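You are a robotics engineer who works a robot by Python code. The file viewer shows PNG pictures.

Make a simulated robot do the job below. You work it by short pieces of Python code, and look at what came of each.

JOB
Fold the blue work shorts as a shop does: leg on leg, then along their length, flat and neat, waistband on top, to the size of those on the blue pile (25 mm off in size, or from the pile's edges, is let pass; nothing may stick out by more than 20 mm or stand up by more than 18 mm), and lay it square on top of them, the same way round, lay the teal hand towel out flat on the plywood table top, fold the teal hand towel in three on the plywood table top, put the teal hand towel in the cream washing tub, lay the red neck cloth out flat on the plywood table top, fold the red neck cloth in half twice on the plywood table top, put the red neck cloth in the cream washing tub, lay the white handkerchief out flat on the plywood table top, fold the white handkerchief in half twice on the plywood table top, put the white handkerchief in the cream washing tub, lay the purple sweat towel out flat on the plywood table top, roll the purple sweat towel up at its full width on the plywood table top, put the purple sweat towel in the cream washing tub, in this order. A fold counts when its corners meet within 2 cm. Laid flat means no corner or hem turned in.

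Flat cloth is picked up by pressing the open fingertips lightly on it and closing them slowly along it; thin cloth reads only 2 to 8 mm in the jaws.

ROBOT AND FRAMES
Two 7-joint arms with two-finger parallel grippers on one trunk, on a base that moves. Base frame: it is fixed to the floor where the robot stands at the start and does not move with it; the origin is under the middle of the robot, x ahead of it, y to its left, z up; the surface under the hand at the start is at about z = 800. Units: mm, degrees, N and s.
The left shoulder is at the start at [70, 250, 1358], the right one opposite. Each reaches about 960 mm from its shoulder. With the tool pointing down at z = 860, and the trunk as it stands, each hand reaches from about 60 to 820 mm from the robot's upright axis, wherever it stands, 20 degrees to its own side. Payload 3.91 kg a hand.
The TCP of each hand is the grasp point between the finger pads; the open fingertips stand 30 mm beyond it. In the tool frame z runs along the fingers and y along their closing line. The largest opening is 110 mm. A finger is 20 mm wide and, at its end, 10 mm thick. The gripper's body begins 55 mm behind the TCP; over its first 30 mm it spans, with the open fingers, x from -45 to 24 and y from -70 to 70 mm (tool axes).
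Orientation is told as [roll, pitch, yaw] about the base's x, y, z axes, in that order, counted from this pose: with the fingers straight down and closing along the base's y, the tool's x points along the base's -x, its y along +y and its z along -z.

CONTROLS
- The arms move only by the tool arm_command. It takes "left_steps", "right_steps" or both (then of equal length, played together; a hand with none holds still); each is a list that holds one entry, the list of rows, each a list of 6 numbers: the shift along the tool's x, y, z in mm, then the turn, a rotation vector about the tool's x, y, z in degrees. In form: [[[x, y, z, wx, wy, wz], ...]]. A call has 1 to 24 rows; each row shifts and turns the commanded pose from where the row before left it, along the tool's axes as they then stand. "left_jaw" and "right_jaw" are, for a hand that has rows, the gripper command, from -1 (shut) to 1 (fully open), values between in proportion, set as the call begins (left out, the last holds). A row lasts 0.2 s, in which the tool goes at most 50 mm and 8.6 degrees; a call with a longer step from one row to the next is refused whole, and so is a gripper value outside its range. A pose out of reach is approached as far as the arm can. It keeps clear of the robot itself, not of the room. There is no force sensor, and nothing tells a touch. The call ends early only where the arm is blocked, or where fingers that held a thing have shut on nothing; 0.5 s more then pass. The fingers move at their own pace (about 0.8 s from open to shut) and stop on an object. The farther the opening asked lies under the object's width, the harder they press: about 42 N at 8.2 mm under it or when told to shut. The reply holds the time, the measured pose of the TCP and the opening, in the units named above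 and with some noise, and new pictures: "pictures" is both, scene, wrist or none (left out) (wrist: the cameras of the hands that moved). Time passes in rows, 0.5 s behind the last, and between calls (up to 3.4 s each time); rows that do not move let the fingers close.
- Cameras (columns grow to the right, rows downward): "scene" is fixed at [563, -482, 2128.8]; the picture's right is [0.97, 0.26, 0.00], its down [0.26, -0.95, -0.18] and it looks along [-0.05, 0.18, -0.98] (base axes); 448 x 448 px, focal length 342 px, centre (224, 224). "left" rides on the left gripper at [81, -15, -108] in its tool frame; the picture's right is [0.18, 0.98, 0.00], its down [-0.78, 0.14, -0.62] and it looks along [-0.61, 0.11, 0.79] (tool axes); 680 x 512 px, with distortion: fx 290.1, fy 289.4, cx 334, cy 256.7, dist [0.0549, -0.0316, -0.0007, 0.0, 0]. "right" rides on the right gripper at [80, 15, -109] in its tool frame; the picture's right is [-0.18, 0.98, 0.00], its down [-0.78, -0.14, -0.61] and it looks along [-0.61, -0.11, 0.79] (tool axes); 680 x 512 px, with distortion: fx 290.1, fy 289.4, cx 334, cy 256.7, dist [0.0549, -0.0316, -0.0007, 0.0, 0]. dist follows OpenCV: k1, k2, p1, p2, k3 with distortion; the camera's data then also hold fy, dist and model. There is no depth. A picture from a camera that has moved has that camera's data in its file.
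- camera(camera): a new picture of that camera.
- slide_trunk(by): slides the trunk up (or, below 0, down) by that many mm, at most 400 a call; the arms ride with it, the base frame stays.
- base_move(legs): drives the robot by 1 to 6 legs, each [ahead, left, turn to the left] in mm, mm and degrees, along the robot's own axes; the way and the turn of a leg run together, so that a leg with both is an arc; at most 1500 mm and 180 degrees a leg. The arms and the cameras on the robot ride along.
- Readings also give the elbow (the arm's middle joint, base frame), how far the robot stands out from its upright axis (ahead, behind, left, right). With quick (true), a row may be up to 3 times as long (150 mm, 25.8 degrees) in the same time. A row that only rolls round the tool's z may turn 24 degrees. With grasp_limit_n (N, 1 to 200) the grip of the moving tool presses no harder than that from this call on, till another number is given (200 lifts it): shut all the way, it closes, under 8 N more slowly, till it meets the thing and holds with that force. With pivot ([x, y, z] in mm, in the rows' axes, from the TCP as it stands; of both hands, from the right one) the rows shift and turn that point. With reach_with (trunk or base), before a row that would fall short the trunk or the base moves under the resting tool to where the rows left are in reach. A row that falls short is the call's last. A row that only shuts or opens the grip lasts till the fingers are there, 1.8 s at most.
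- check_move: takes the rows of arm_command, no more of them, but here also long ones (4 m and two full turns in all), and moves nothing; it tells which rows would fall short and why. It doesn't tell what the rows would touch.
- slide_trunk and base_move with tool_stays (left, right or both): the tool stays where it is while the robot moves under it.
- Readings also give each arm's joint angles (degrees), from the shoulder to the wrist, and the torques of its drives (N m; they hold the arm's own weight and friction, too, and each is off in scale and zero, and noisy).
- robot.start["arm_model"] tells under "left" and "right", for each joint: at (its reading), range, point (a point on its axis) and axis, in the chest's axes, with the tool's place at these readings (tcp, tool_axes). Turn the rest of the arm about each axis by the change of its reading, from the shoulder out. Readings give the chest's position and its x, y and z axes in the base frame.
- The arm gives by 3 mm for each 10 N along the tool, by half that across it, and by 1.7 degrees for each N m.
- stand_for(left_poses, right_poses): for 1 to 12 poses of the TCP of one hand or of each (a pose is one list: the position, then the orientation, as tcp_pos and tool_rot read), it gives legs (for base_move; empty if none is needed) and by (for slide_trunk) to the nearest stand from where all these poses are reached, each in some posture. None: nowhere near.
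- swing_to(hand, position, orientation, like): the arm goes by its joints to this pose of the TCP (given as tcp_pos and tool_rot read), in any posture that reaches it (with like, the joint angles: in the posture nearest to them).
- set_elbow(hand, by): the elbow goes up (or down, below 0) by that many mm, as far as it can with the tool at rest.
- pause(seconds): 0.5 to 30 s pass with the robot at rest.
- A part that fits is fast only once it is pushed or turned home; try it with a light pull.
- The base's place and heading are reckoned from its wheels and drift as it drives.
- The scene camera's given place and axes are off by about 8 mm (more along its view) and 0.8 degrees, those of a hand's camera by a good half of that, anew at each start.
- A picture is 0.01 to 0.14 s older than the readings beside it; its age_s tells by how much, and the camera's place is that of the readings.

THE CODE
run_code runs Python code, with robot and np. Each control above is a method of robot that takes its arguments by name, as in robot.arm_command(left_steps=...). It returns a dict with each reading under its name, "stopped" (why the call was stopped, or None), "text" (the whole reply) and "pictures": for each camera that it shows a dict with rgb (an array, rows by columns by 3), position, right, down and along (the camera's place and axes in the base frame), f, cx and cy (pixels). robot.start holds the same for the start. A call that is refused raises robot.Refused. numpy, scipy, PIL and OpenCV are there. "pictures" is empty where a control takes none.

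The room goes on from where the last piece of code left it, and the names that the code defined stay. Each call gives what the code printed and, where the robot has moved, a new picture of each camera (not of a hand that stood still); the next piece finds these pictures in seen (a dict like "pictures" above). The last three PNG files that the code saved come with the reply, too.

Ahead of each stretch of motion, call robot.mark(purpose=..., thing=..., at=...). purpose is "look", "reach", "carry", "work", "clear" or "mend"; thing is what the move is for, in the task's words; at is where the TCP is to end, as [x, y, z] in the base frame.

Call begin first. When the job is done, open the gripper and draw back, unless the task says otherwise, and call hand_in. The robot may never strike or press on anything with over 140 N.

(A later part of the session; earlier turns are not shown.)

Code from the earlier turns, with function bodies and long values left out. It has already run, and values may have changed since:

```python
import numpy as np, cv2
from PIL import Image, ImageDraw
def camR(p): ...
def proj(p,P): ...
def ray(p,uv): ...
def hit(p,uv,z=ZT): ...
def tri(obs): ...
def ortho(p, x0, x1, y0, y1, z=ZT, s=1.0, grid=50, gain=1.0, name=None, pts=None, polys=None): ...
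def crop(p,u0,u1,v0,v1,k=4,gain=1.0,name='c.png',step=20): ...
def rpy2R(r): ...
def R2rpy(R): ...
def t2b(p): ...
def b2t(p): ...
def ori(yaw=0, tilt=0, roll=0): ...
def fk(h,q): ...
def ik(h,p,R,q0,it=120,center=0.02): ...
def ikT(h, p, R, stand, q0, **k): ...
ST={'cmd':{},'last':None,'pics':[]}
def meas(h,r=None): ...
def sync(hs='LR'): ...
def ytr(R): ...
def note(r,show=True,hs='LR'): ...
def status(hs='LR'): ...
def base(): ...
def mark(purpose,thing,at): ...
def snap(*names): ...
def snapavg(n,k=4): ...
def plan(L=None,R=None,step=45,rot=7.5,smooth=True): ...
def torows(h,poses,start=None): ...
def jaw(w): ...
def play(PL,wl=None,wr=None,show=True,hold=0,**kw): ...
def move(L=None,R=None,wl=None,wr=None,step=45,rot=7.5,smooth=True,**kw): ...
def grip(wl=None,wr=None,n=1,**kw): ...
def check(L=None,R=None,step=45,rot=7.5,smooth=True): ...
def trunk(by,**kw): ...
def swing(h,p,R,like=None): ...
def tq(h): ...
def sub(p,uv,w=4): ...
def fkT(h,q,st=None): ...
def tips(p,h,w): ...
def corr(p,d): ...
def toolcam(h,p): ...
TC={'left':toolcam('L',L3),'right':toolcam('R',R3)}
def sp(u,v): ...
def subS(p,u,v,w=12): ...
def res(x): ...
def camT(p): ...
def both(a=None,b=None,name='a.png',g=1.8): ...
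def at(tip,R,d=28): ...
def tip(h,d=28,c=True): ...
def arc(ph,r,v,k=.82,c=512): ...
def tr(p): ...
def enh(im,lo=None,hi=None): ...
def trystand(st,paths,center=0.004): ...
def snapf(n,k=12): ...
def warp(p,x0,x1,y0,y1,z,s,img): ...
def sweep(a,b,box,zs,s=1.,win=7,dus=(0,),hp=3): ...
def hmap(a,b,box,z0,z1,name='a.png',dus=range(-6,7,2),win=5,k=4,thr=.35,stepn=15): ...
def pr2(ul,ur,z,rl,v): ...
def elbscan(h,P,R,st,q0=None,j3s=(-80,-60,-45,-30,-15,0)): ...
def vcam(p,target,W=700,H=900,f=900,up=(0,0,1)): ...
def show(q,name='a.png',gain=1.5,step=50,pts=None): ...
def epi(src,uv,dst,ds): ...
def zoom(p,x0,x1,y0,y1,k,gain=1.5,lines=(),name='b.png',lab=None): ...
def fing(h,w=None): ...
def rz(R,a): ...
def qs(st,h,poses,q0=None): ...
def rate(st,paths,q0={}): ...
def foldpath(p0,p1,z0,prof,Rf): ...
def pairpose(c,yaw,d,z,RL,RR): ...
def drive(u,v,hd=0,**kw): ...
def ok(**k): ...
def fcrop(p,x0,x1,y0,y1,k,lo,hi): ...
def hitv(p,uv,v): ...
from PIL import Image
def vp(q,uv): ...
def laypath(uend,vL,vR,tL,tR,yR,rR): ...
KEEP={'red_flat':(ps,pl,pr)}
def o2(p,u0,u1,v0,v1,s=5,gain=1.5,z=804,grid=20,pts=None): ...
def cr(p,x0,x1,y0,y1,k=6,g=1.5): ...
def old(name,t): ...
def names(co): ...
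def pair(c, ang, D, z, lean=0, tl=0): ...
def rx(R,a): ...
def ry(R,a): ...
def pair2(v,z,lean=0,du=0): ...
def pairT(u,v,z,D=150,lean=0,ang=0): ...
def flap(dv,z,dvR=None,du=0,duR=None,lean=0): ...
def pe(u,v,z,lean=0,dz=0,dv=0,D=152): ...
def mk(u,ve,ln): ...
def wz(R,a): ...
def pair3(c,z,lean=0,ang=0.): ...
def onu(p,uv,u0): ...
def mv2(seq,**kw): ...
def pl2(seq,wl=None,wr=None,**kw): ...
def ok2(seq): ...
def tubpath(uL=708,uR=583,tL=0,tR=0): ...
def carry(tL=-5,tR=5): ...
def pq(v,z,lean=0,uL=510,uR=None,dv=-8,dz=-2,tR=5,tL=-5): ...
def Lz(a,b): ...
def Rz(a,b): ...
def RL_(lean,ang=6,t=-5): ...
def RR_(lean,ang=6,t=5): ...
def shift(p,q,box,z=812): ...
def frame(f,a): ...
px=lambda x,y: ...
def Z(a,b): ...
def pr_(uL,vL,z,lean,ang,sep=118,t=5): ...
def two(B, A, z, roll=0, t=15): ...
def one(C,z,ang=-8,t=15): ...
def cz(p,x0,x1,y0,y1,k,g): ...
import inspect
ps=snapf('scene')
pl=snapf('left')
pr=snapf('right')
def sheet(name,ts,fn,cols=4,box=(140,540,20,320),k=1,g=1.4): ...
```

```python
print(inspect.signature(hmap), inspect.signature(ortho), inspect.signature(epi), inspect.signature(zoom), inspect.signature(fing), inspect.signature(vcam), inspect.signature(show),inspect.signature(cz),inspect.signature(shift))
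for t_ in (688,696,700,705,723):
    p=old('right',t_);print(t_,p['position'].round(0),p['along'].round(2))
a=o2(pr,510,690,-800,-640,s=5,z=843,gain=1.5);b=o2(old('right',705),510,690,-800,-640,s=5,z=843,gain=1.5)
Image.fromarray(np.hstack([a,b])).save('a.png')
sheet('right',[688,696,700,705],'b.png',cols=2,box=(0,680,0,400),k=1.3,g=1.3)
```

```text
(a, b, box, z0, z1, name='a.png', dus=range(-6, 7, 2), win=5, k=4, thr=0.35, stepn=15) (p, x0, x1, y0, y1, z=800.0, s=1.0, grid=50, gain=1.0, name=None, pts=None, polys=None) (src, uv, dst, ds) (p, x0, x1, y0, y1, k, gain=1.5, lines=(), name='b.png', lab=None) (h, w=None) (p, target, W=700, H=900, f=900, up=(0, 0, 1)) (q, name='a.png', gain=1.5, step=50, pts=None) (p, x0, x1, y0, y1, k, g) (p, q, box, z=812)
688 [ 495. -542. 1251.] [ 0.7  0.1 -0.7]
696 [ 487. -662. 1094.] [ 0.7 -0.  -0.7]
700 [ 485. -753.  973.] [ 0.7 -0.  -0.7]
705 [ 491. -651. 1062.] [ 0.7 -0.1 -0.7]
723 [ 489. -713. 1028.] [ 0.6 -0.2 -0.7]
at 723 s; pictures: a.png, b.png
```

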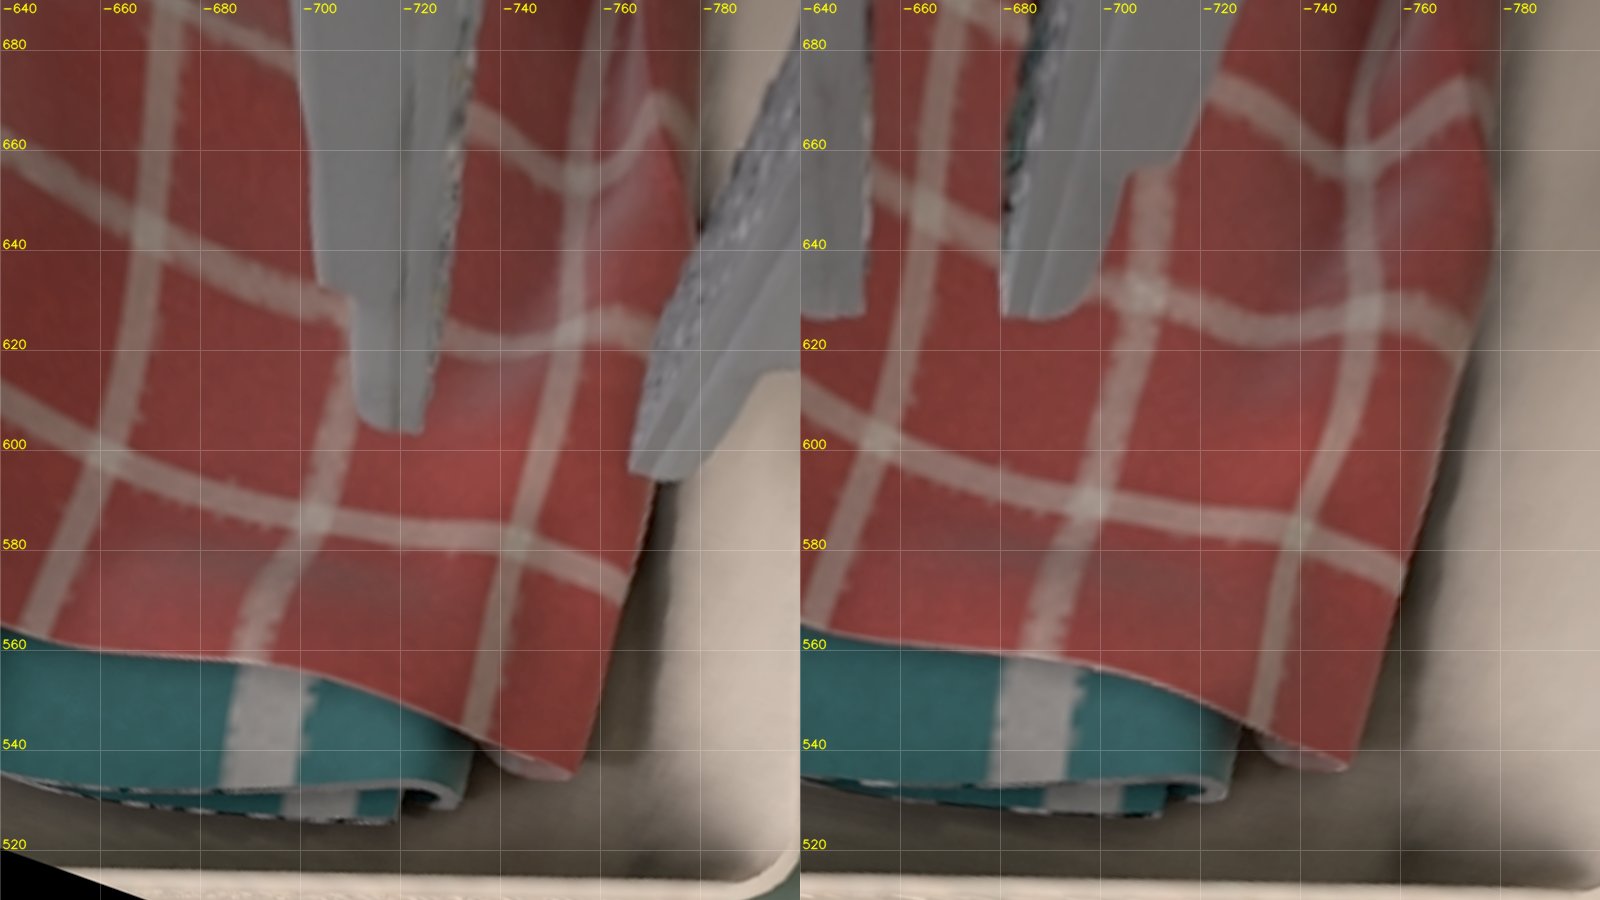

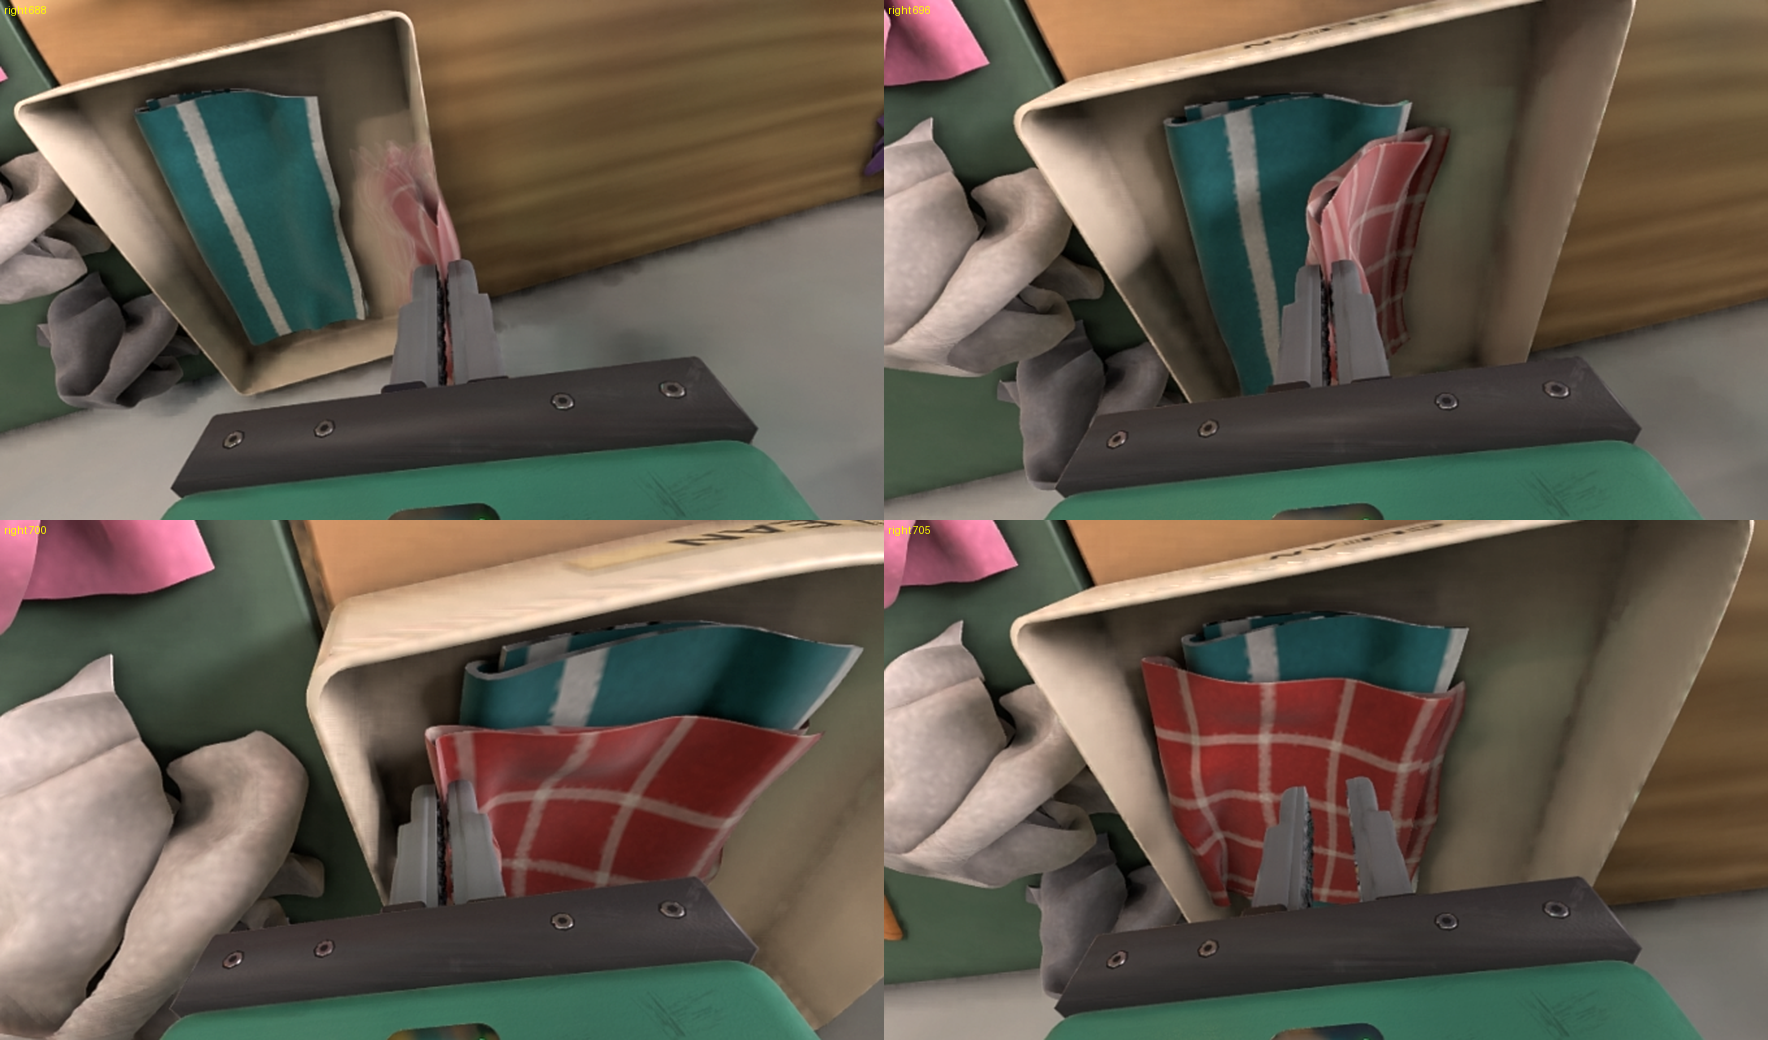

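```python
p705=old('right',705)
a=o2(pr,490,690,-820,-700,s=4,z=811,gain=1.6);b=o2(p705,490,690,-820,-700,s=4,z=811,gain=1.6)
c=o2(pr,490,690,-820,-700,s=4,z=882,gain=1.2);d=o2(p705,490,690,-820,-700,s=4,z=882,gain=1.2)
Image.fromarray(np.hstack([a,b,c,d])).save('a.png')
Image.fromarray(np.hstack([cr(pr,250,400,90,260,5,1.7),cr(p705,180,330,90,260,5,1.7)])).save('b.png')
print(tip('R',c=False),tip('L',c=False))
```

```text
[ 580.2 -738.2  894.1] [ 689.5 -753.6  892.9]
at 723 s; pictures: a.png, b.png
```

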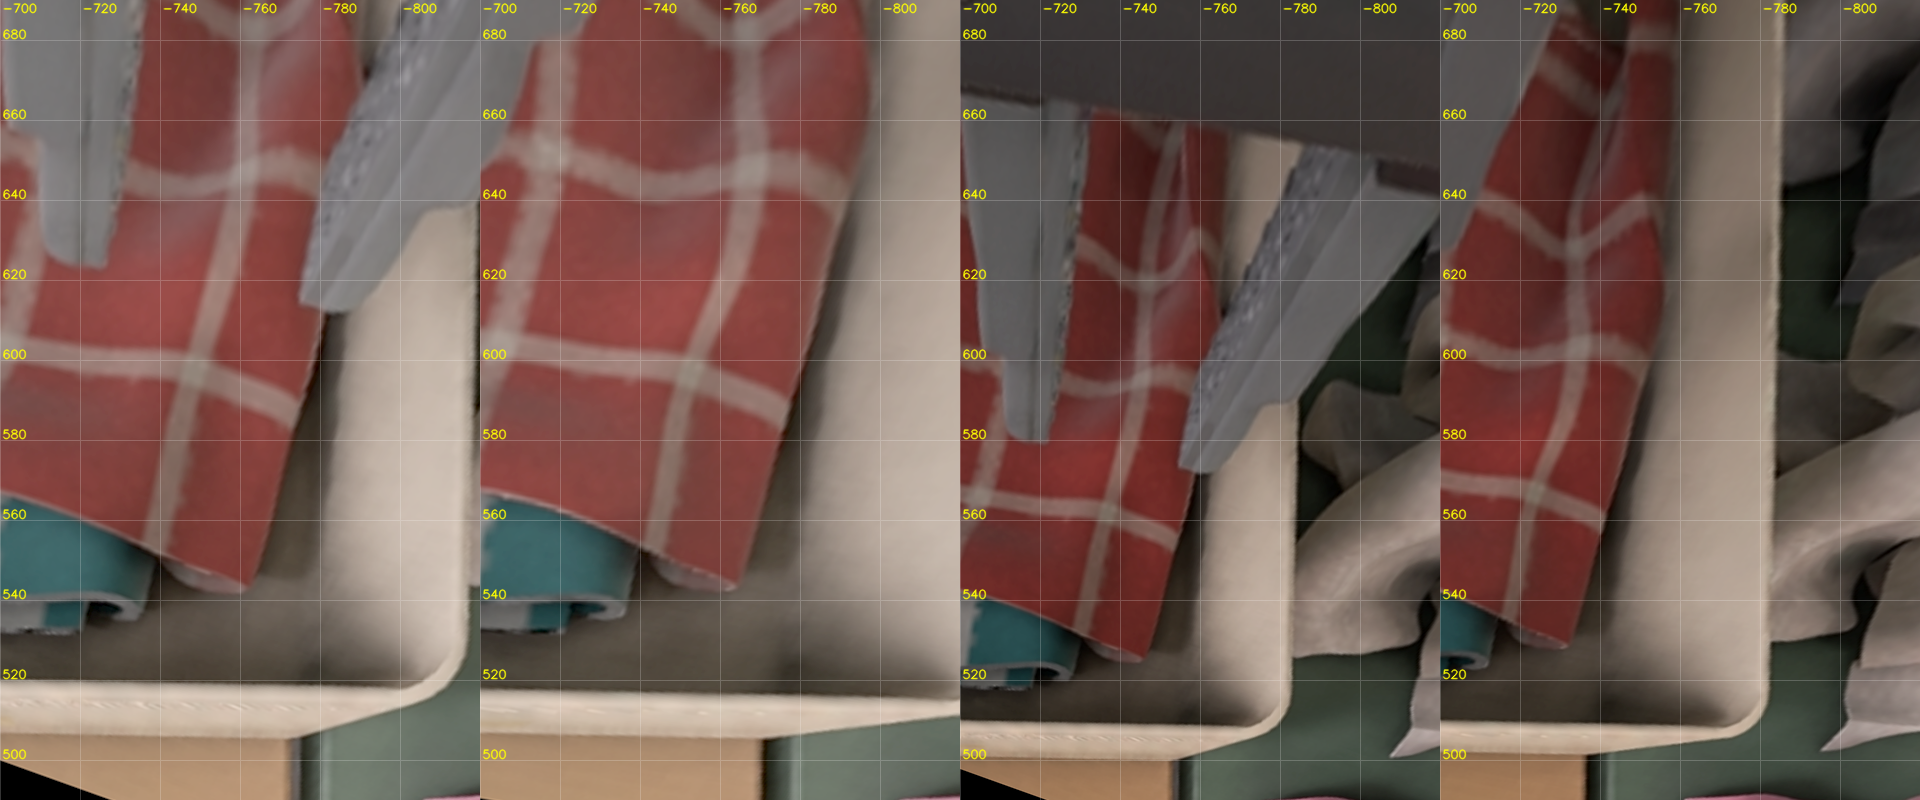

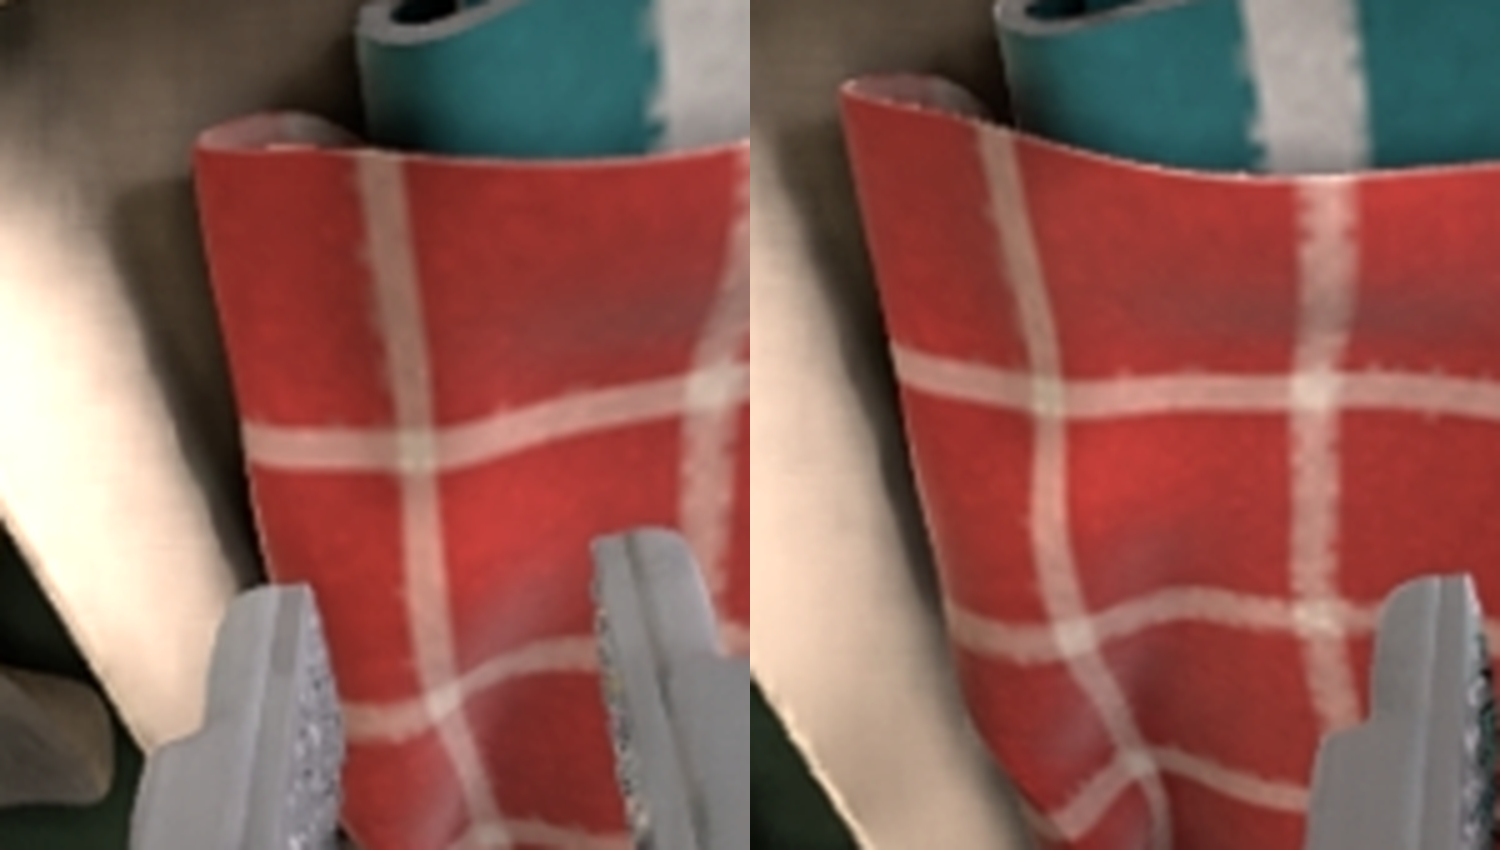

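```python
print([(p['name'][0],round(p['t'])) for p in ST['pics'] if 340<(p.get('t') or 0)<515])
ts=sorted(set(round(p['t']) for p in ST['pics'] if 365<(p.get('t') or 0)<515 and p['name']=='scene'))
print(len(ts))
sheet('scene',ts[:48],'a.png',cols=8,box=(130,350,90,350),k=1,g=1.3)
sheet('left',[407,411,413,416,418,422,428,431,434,437,442,448,452,455,457,459,461,464,474,476,478,481,485,489],'b.png',cols=6,box=(40,640,0,330),k=0.55)
sheet('right',[400,403,404,407,411,416,418,422,428,431,434,442,464,467,470,474,476,478,481,485,489,498,502,512],'c.png',cols=6,box=(40,640,0,330),k=0.55)
```

```text
[('l', 340), ('r', 340), ('s', 340), ('l', 342), ('r', 342), ('s', 342), ('l', 347), ('r', 347), ('s', 347), ('l', 350), ('r', 350), ('s', 350), ('r', 350), ('l', 353), ('r', 353), ('l', 355), ('r', 355), ('l', 357), ('r', 357), ('s', 360), ('l', 362), ('r', 362), ('s', 362), ('l', 369), ('r', 369), ('l', 372), ('r', 372), ('s', 372), ('r', 372), ('l', 372), ('r', 372), ('l', 372), ('l', 374), ('s', 374), ('l', 375), ('s', 379), ('l', 379), ('l', 381), ('s', 381), ('l', 381), ('r', 394), ('s', 394), ('r', 394), ('s', 394), ('r', 400), ('s', 400), ('r', 403), ('r', 404), ('s', 404), ('l', 407), ('r', 407), ('s', 407), ('s', 411), ('l', 411), ('r', 411), ('l', 413), ('s', 413), ('l', 416), ('s', 416), ('l', 416), ('r', 416), ('l', 418), ('s', 418), ('l', 418), ('r', 418), ('s', 422), ('l', 422), ('r', 422), ('s', 422), ('l', 422), ('r', 422), ('s', 428), ('l', 428), ('r', 428), ('l', 431), ('r', 431), ('s', 434), ('l', 434), ('r', 434), ('l', 434), ('r', 434), ('l', 437), ('r', 442), ('l', 442), ('l', 448), ('s', 448), ('l', 448), ('s', 452), ('l', 452), ('s', 455), ('l', 455), ('l', 456), ('l', 457), ('s', 457), ('l', 459), ('s', 459), ('l', 461), ('s', 461), ('s', 464), ('l', 464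), ('r', 464), ('r', 467), ('r', 470), ('s', 470), ('s', 474), ('l', 474), ('r', 474), ('l', 476), ('r', 476), ('l', 478), ('r', 478), ('s', 481), ('l', 481), ('r', 481), ('s', 485), ('l', 485), ('r', 485), ('s', 489), ('l', 489), ('r', 489), ('l', 492), ('r', 492), ('l', 494), ('r', 494), ('s', 498), ('l', 498), ('r', 498), ('l', 499), ('r', 499), ('l', 502), ('r', 502), ('s', 505), ('l', 505), ('r', 505), ('s', 512), ('l', 512), ('r', 512)]
30
at 723 s; pictures: a.png, b.png, c.png
```

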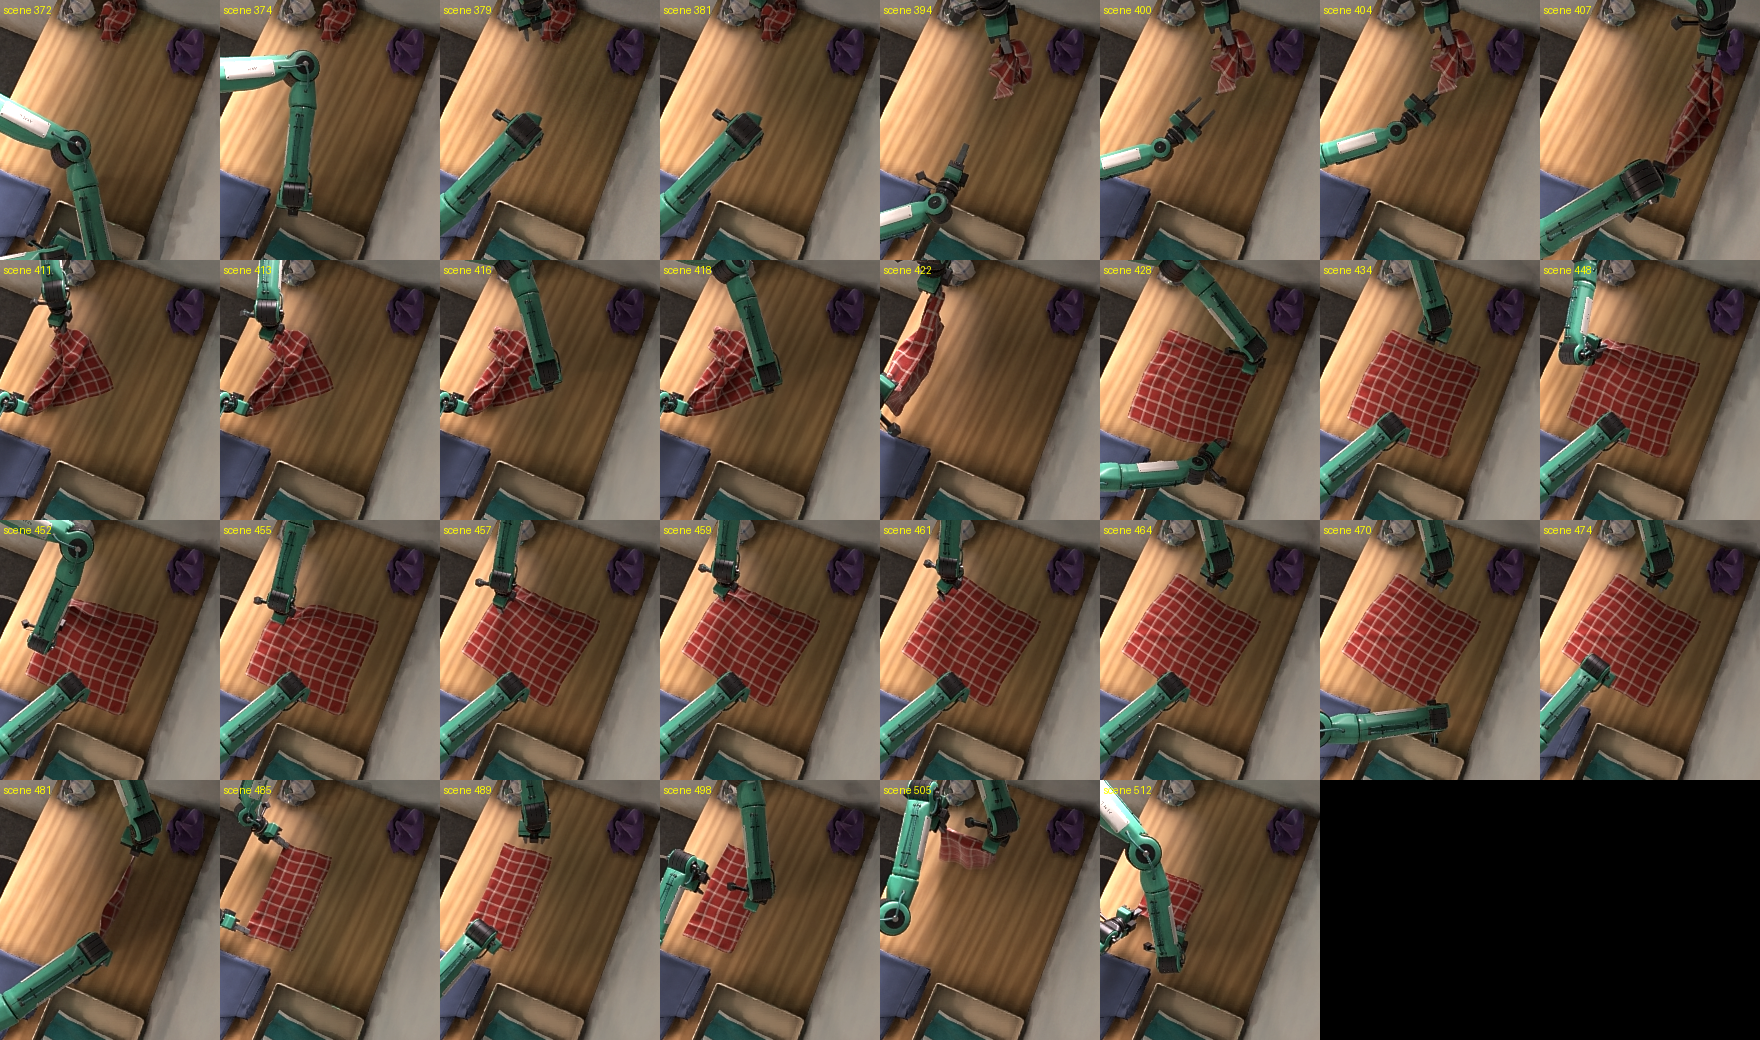

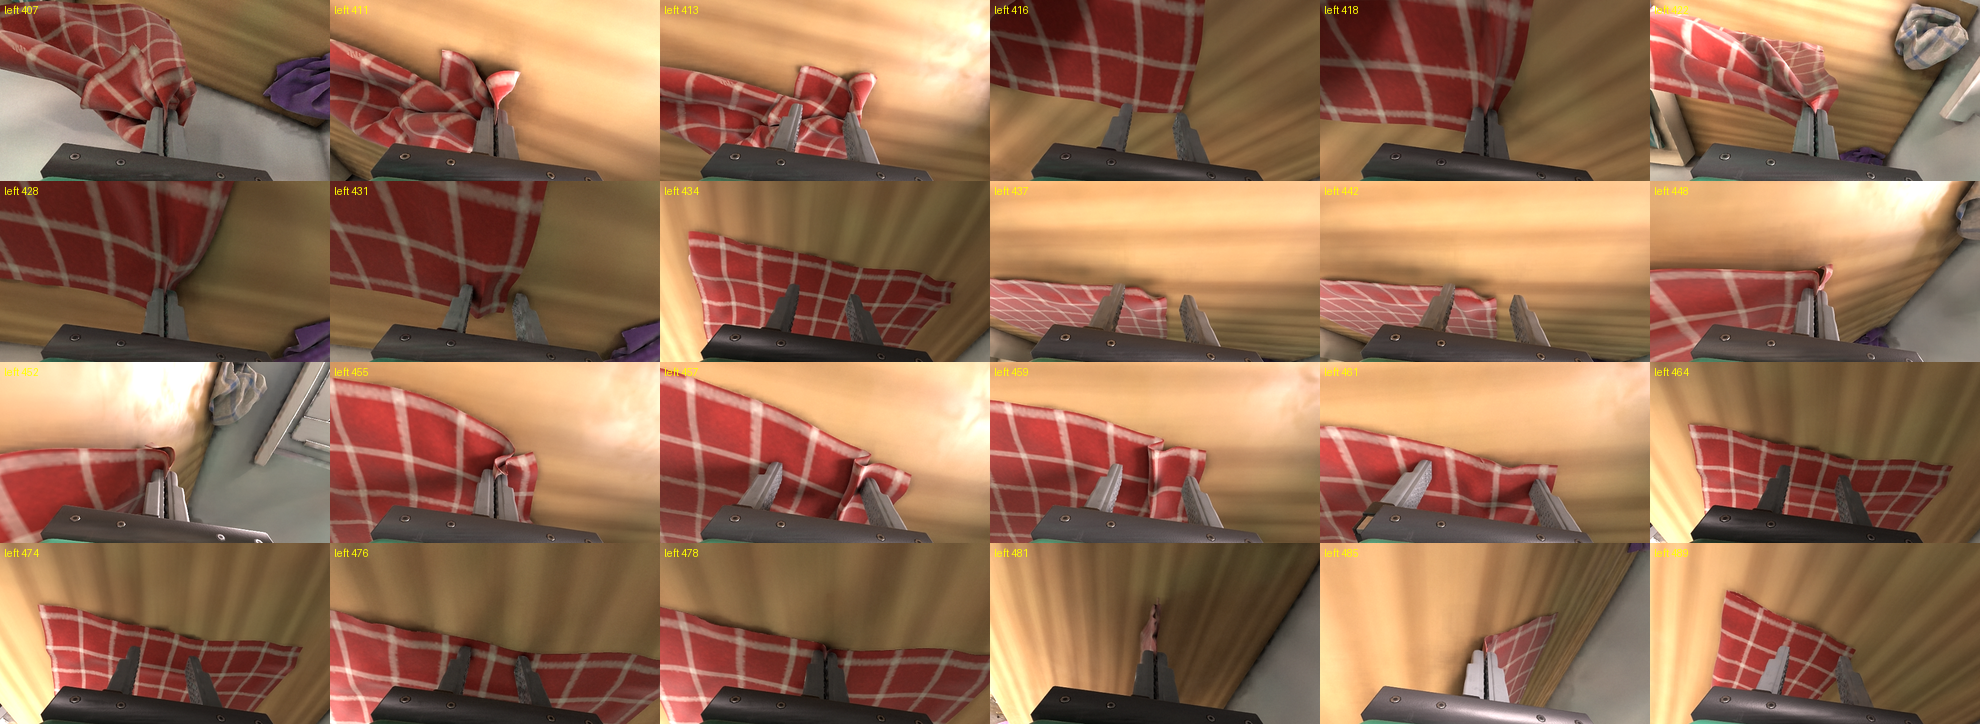

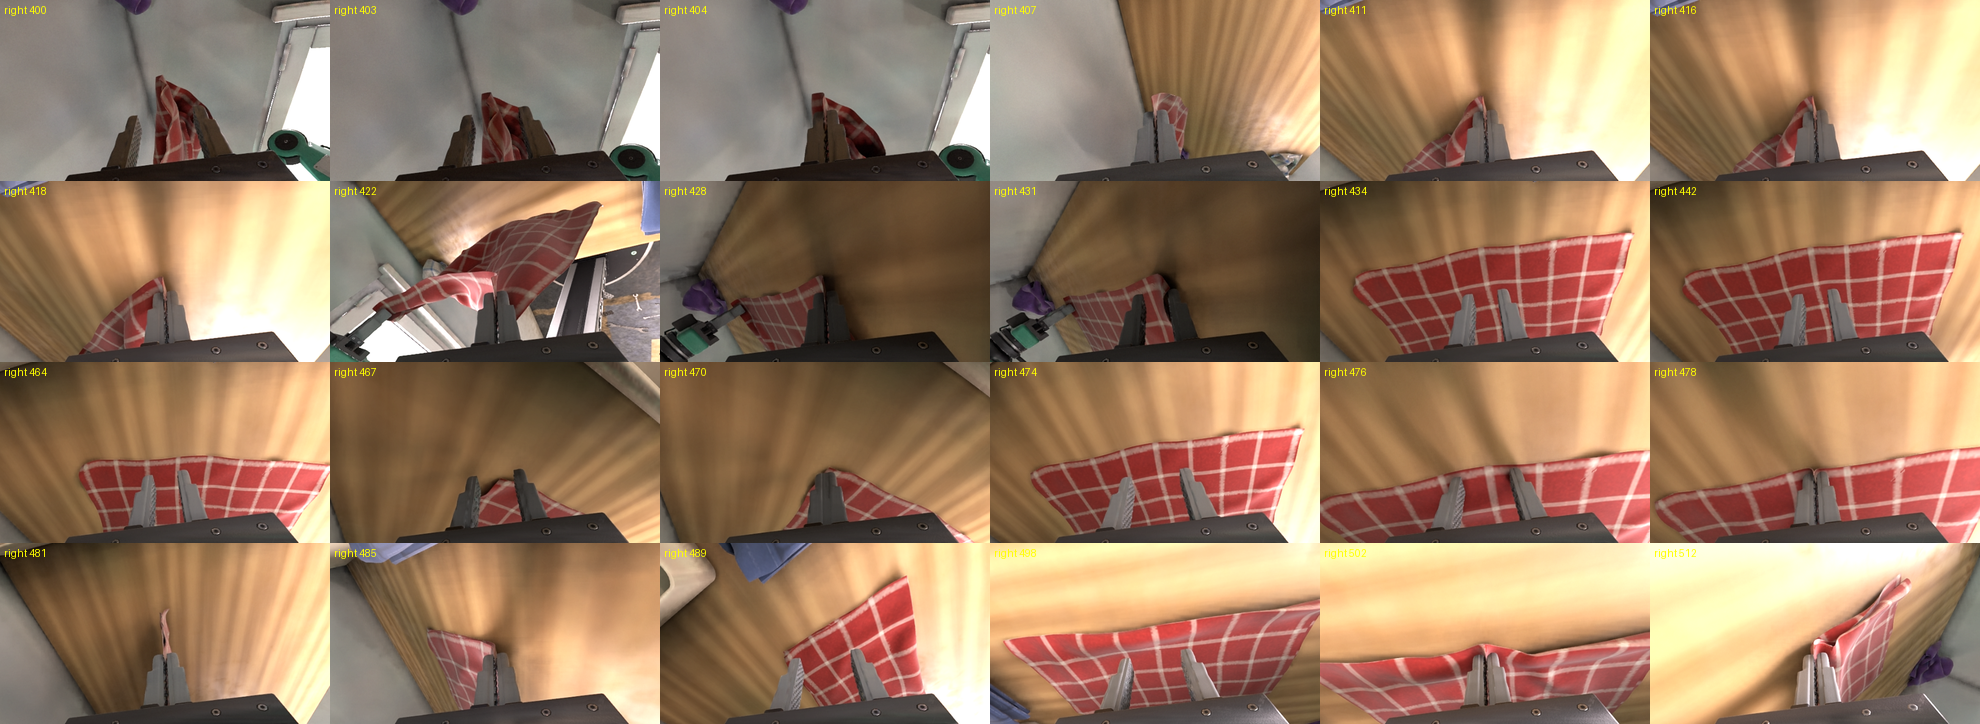

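```python
sheet('left',[653,659,661,666,669,671,673,675,676,678,679,680,681,688,696,700],'a.png',cols=4,box=(100,580,0,330),k=1)
sheet('right',[661,666,669,671,673,674,675,678],'b.png',cols=4,box=(100,580,0,330),k=1)
def campose(p):
    # tool pose from a hand camera picture
    h='L' if p['name']=='left' else 'R'
    return h
print(TC if not hasattr(TC,'keys') else {k:(type(v),) for k,v in TC.items()})
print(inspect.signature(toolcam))
for t_ in [666,669,671,673,675,678,679,680,681,688,696,700]:
    for n in('left','right'):
        p=old(n,t_);print(n,round(p['t']),p['position'].round(0),p['along'].round(2),end=' | ')
    print()
```

```text
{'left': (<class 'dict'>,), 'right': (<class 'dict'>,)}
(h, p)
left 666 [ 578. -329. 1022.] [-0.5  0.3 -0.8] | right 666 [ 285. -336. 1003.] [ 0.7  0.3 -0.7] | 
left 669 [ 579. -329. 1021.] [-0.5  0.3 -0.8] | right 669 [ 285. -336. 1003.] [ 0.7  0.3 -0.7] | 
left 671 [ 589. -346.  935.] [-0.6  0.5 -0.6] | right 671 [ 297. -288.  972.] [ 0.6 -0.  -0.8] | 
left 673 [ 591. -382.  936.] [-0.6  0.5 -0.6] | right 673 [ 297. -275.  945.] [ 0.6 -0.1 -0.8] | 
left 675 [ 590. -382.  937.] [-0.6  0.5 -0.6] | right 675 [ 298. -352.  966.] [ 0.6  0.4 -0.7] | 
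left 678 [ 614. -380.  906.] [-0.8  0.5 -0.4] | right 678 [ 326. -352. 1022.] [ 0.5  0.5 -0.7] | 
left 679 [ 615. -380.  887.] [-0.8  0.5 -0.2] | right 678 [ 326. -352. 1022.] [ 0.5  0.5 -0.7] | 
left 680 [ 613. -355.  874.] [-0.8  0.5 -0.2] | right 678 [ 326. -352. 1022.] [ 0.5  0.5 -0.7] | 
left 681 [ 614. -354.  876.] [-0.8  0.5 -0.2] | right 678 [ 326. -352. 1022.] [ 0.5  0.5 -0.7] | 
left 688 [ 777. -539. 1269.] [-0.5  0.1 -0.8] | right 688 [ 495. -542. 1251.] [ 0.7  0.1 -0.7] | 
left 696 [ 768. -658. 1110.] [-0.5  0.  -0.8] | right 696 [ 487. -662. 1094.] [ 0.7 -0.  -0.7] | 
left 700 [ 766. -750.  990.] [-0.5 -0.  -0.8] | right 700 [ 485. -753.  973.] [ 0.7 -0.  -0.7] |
at 723 s; pictures: a.png, b.png
```

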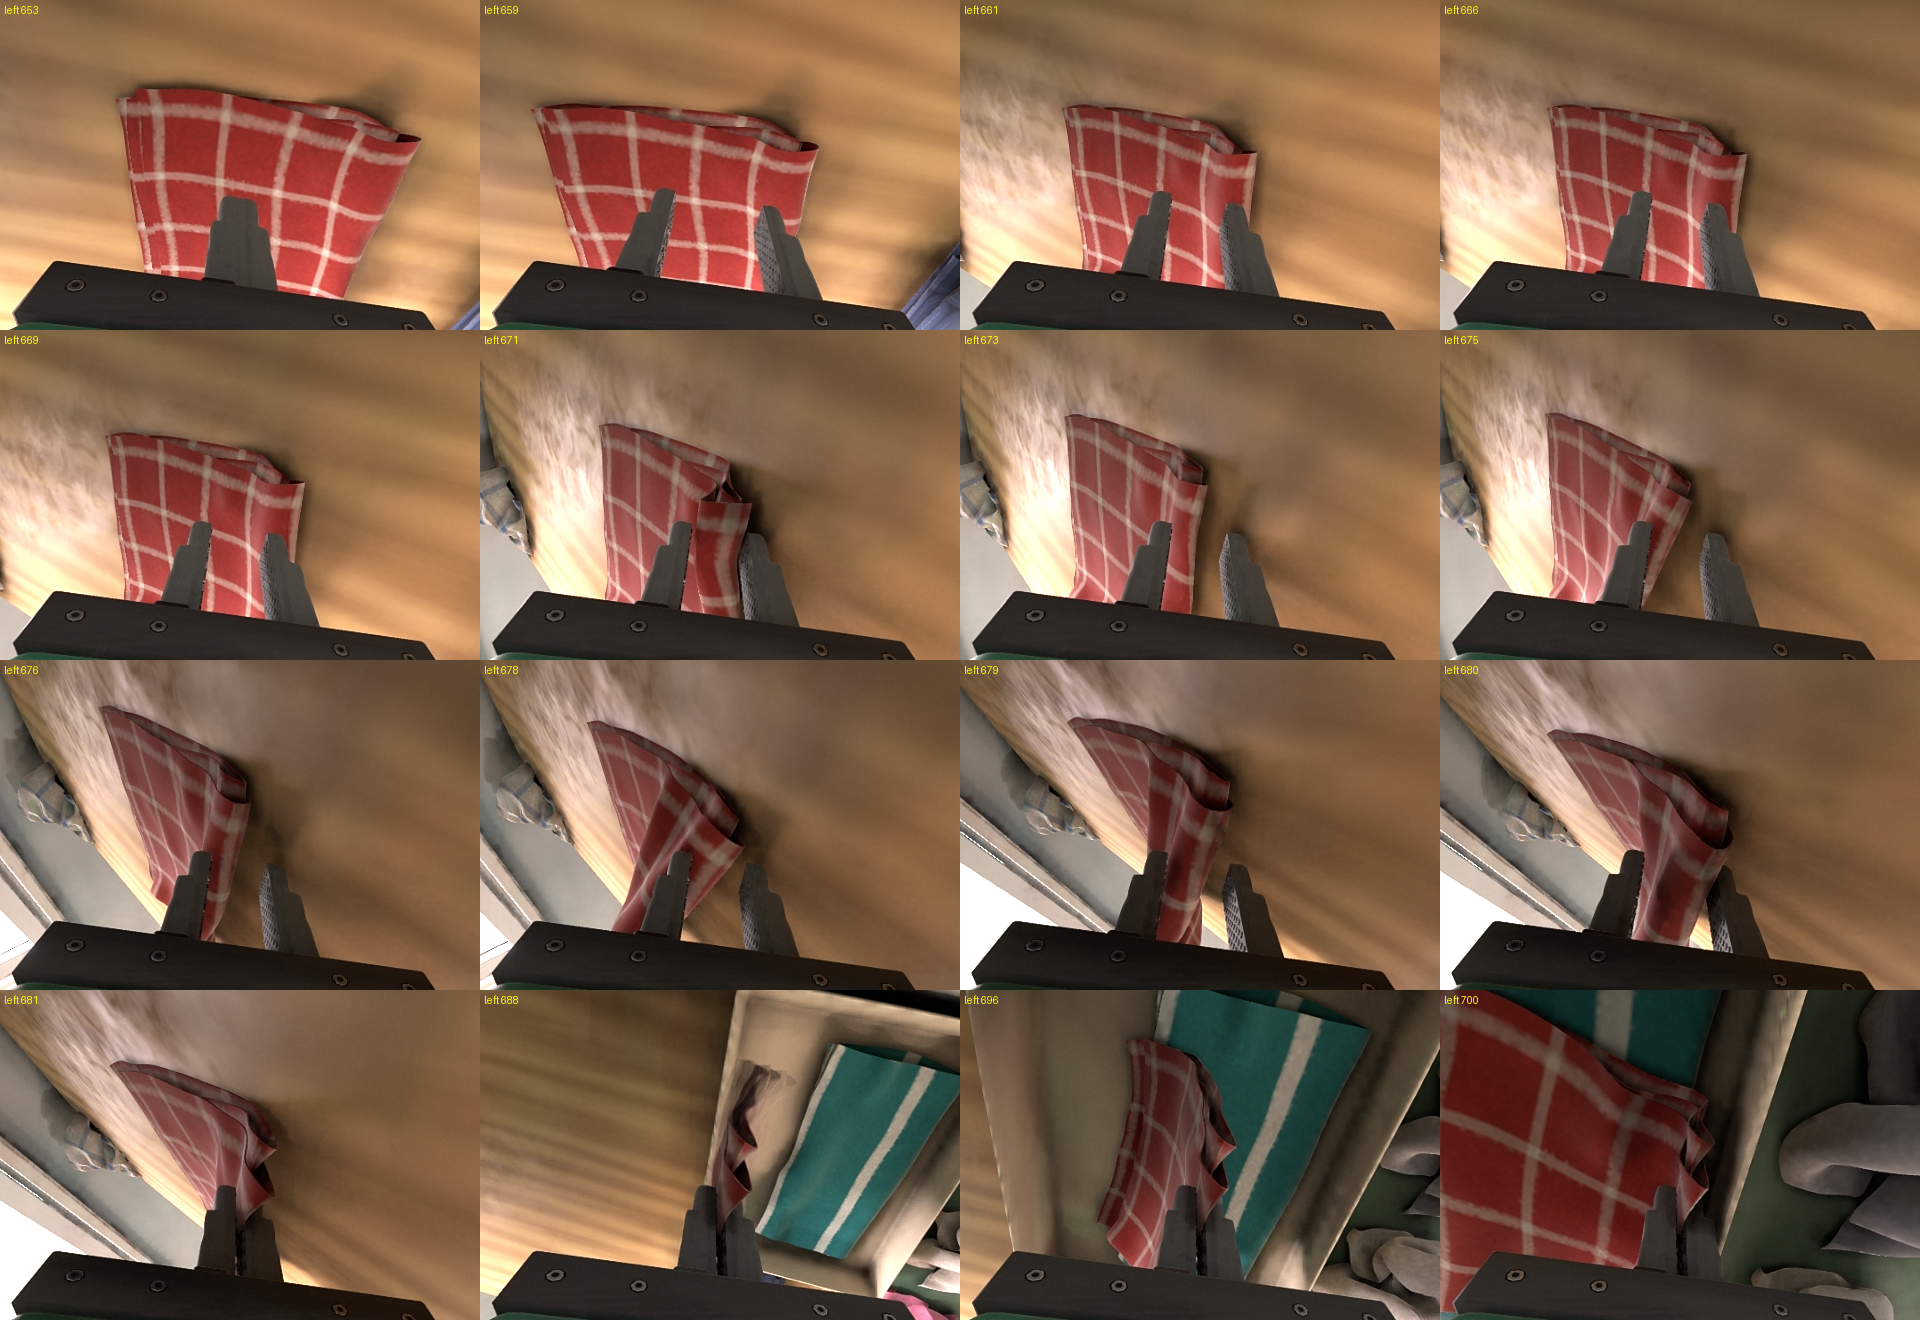

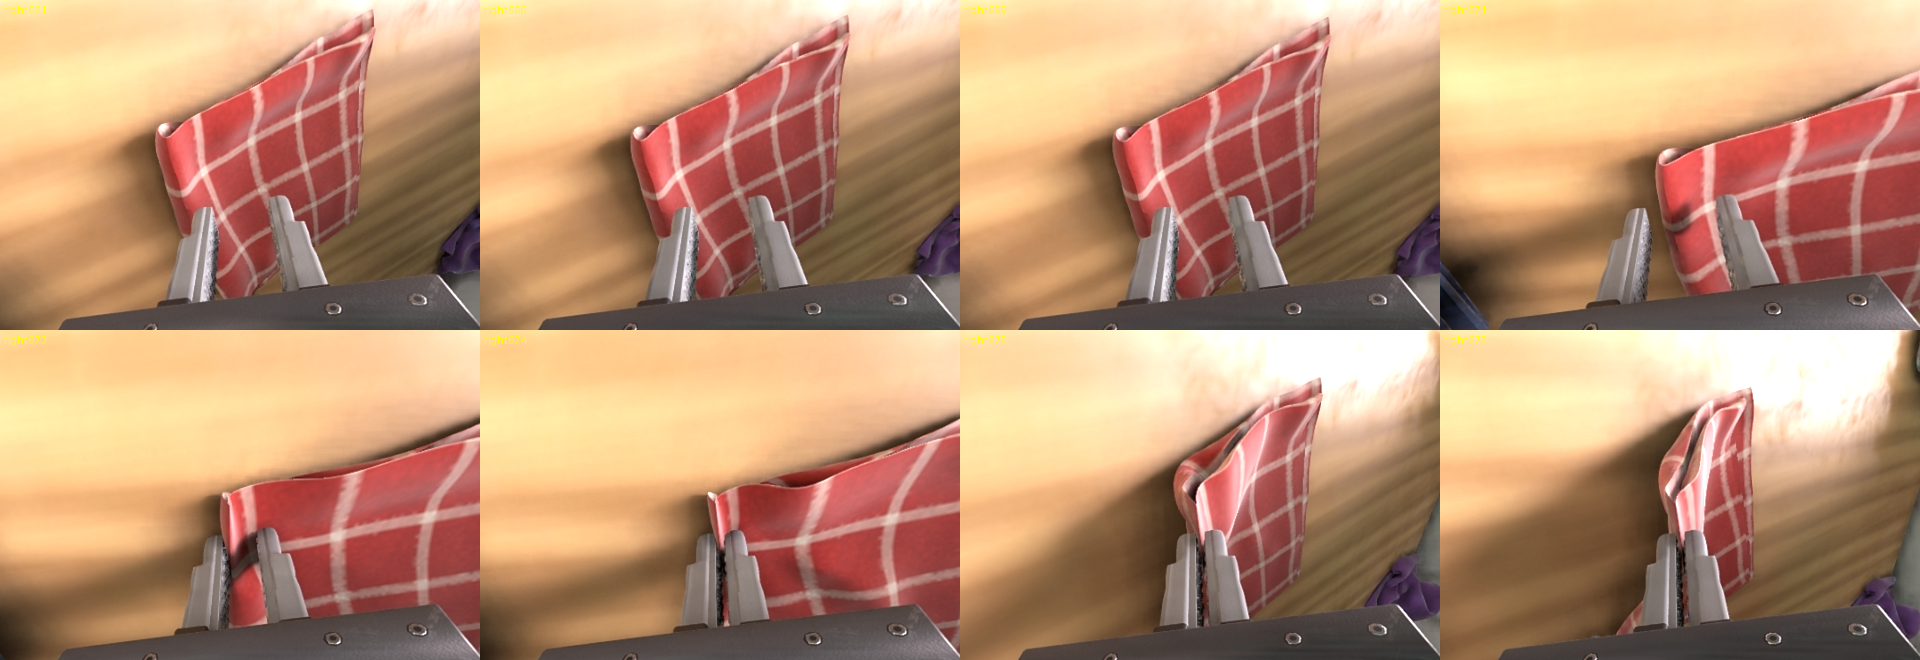

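```python
for t_ in (499,502,564,567,533,536,556,558):
    p=old('left',t_);print(round(p['t'],1),p['position'].round(1),p['along'].round(2),hit(p,(340,200),804).round(0))
def oo(t_,du=45,dv=130,s=6,z=805):
    p=old('left',t_);c=hit(p,(340,200),804)
    return c
c=oo(567);u0=int(c[0]//10*10);v0=int(c[1]//10*10)
A_=[o2(old('left',t_),u0-30,u0+40,v0-130,v0+130,s=6,z=805,gain=1.8) for t_ in (564,567)]
c=oo(502);u0=int(c[0]//10*10);v0=int(c[1]//10*10)
B_=[o2(old('left',t_),u0-30,u0+40,v0-130,v0+130,s=6,z=805,gain=1.8) for t_ in (499,502)]
Image.fromarray(np.vstack(A_)).save('a.png');Image.fromarray(np.vstack(B_)).save('b.png')
Image.fromarray(np.vstack([np.hstack([cr(old('left',t_),270,430,120,240,6,1.8) for t_ in ts]) for ts in ((533,536),(556,558))])).save('c.png')
```

```text
499.4 [ 442.1 -160.8  960. ] [ 0.5  0.1 -0.9] [ 495. -144.  804.]
502.0 [ 442.1 -159.8  960.1] [ 0.5  0.1 -0.9] [ 495. -145.  804.]
563.7 [ 572.8 -141.6  982.7] [-0.6 -0.  -0.8] [ 483. -149.  804.]
567.0 [ 571.6 -143.3  949.7] [-0.6 -0.  -0.8] [ 499. -148.  804.]
532.9 [547.4 -38.6 992.6] [-0.5 -0.1 -0.9] [492. -67. 804.]
535.7 [552.8 -43.4 962.1] [-0.5 -0.1 -0.9] [506. -67. 804.]
556.1 [567.5  19.7 971.4] [-0.5 -0.  -0.9] [519.  14. 804.]
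557.6 [566.7  19.9 968.1] [-0.5 -0.  -0.9] [519.  15. 804.]
at 723 s; pictures: a.png, b.png, c.png
```

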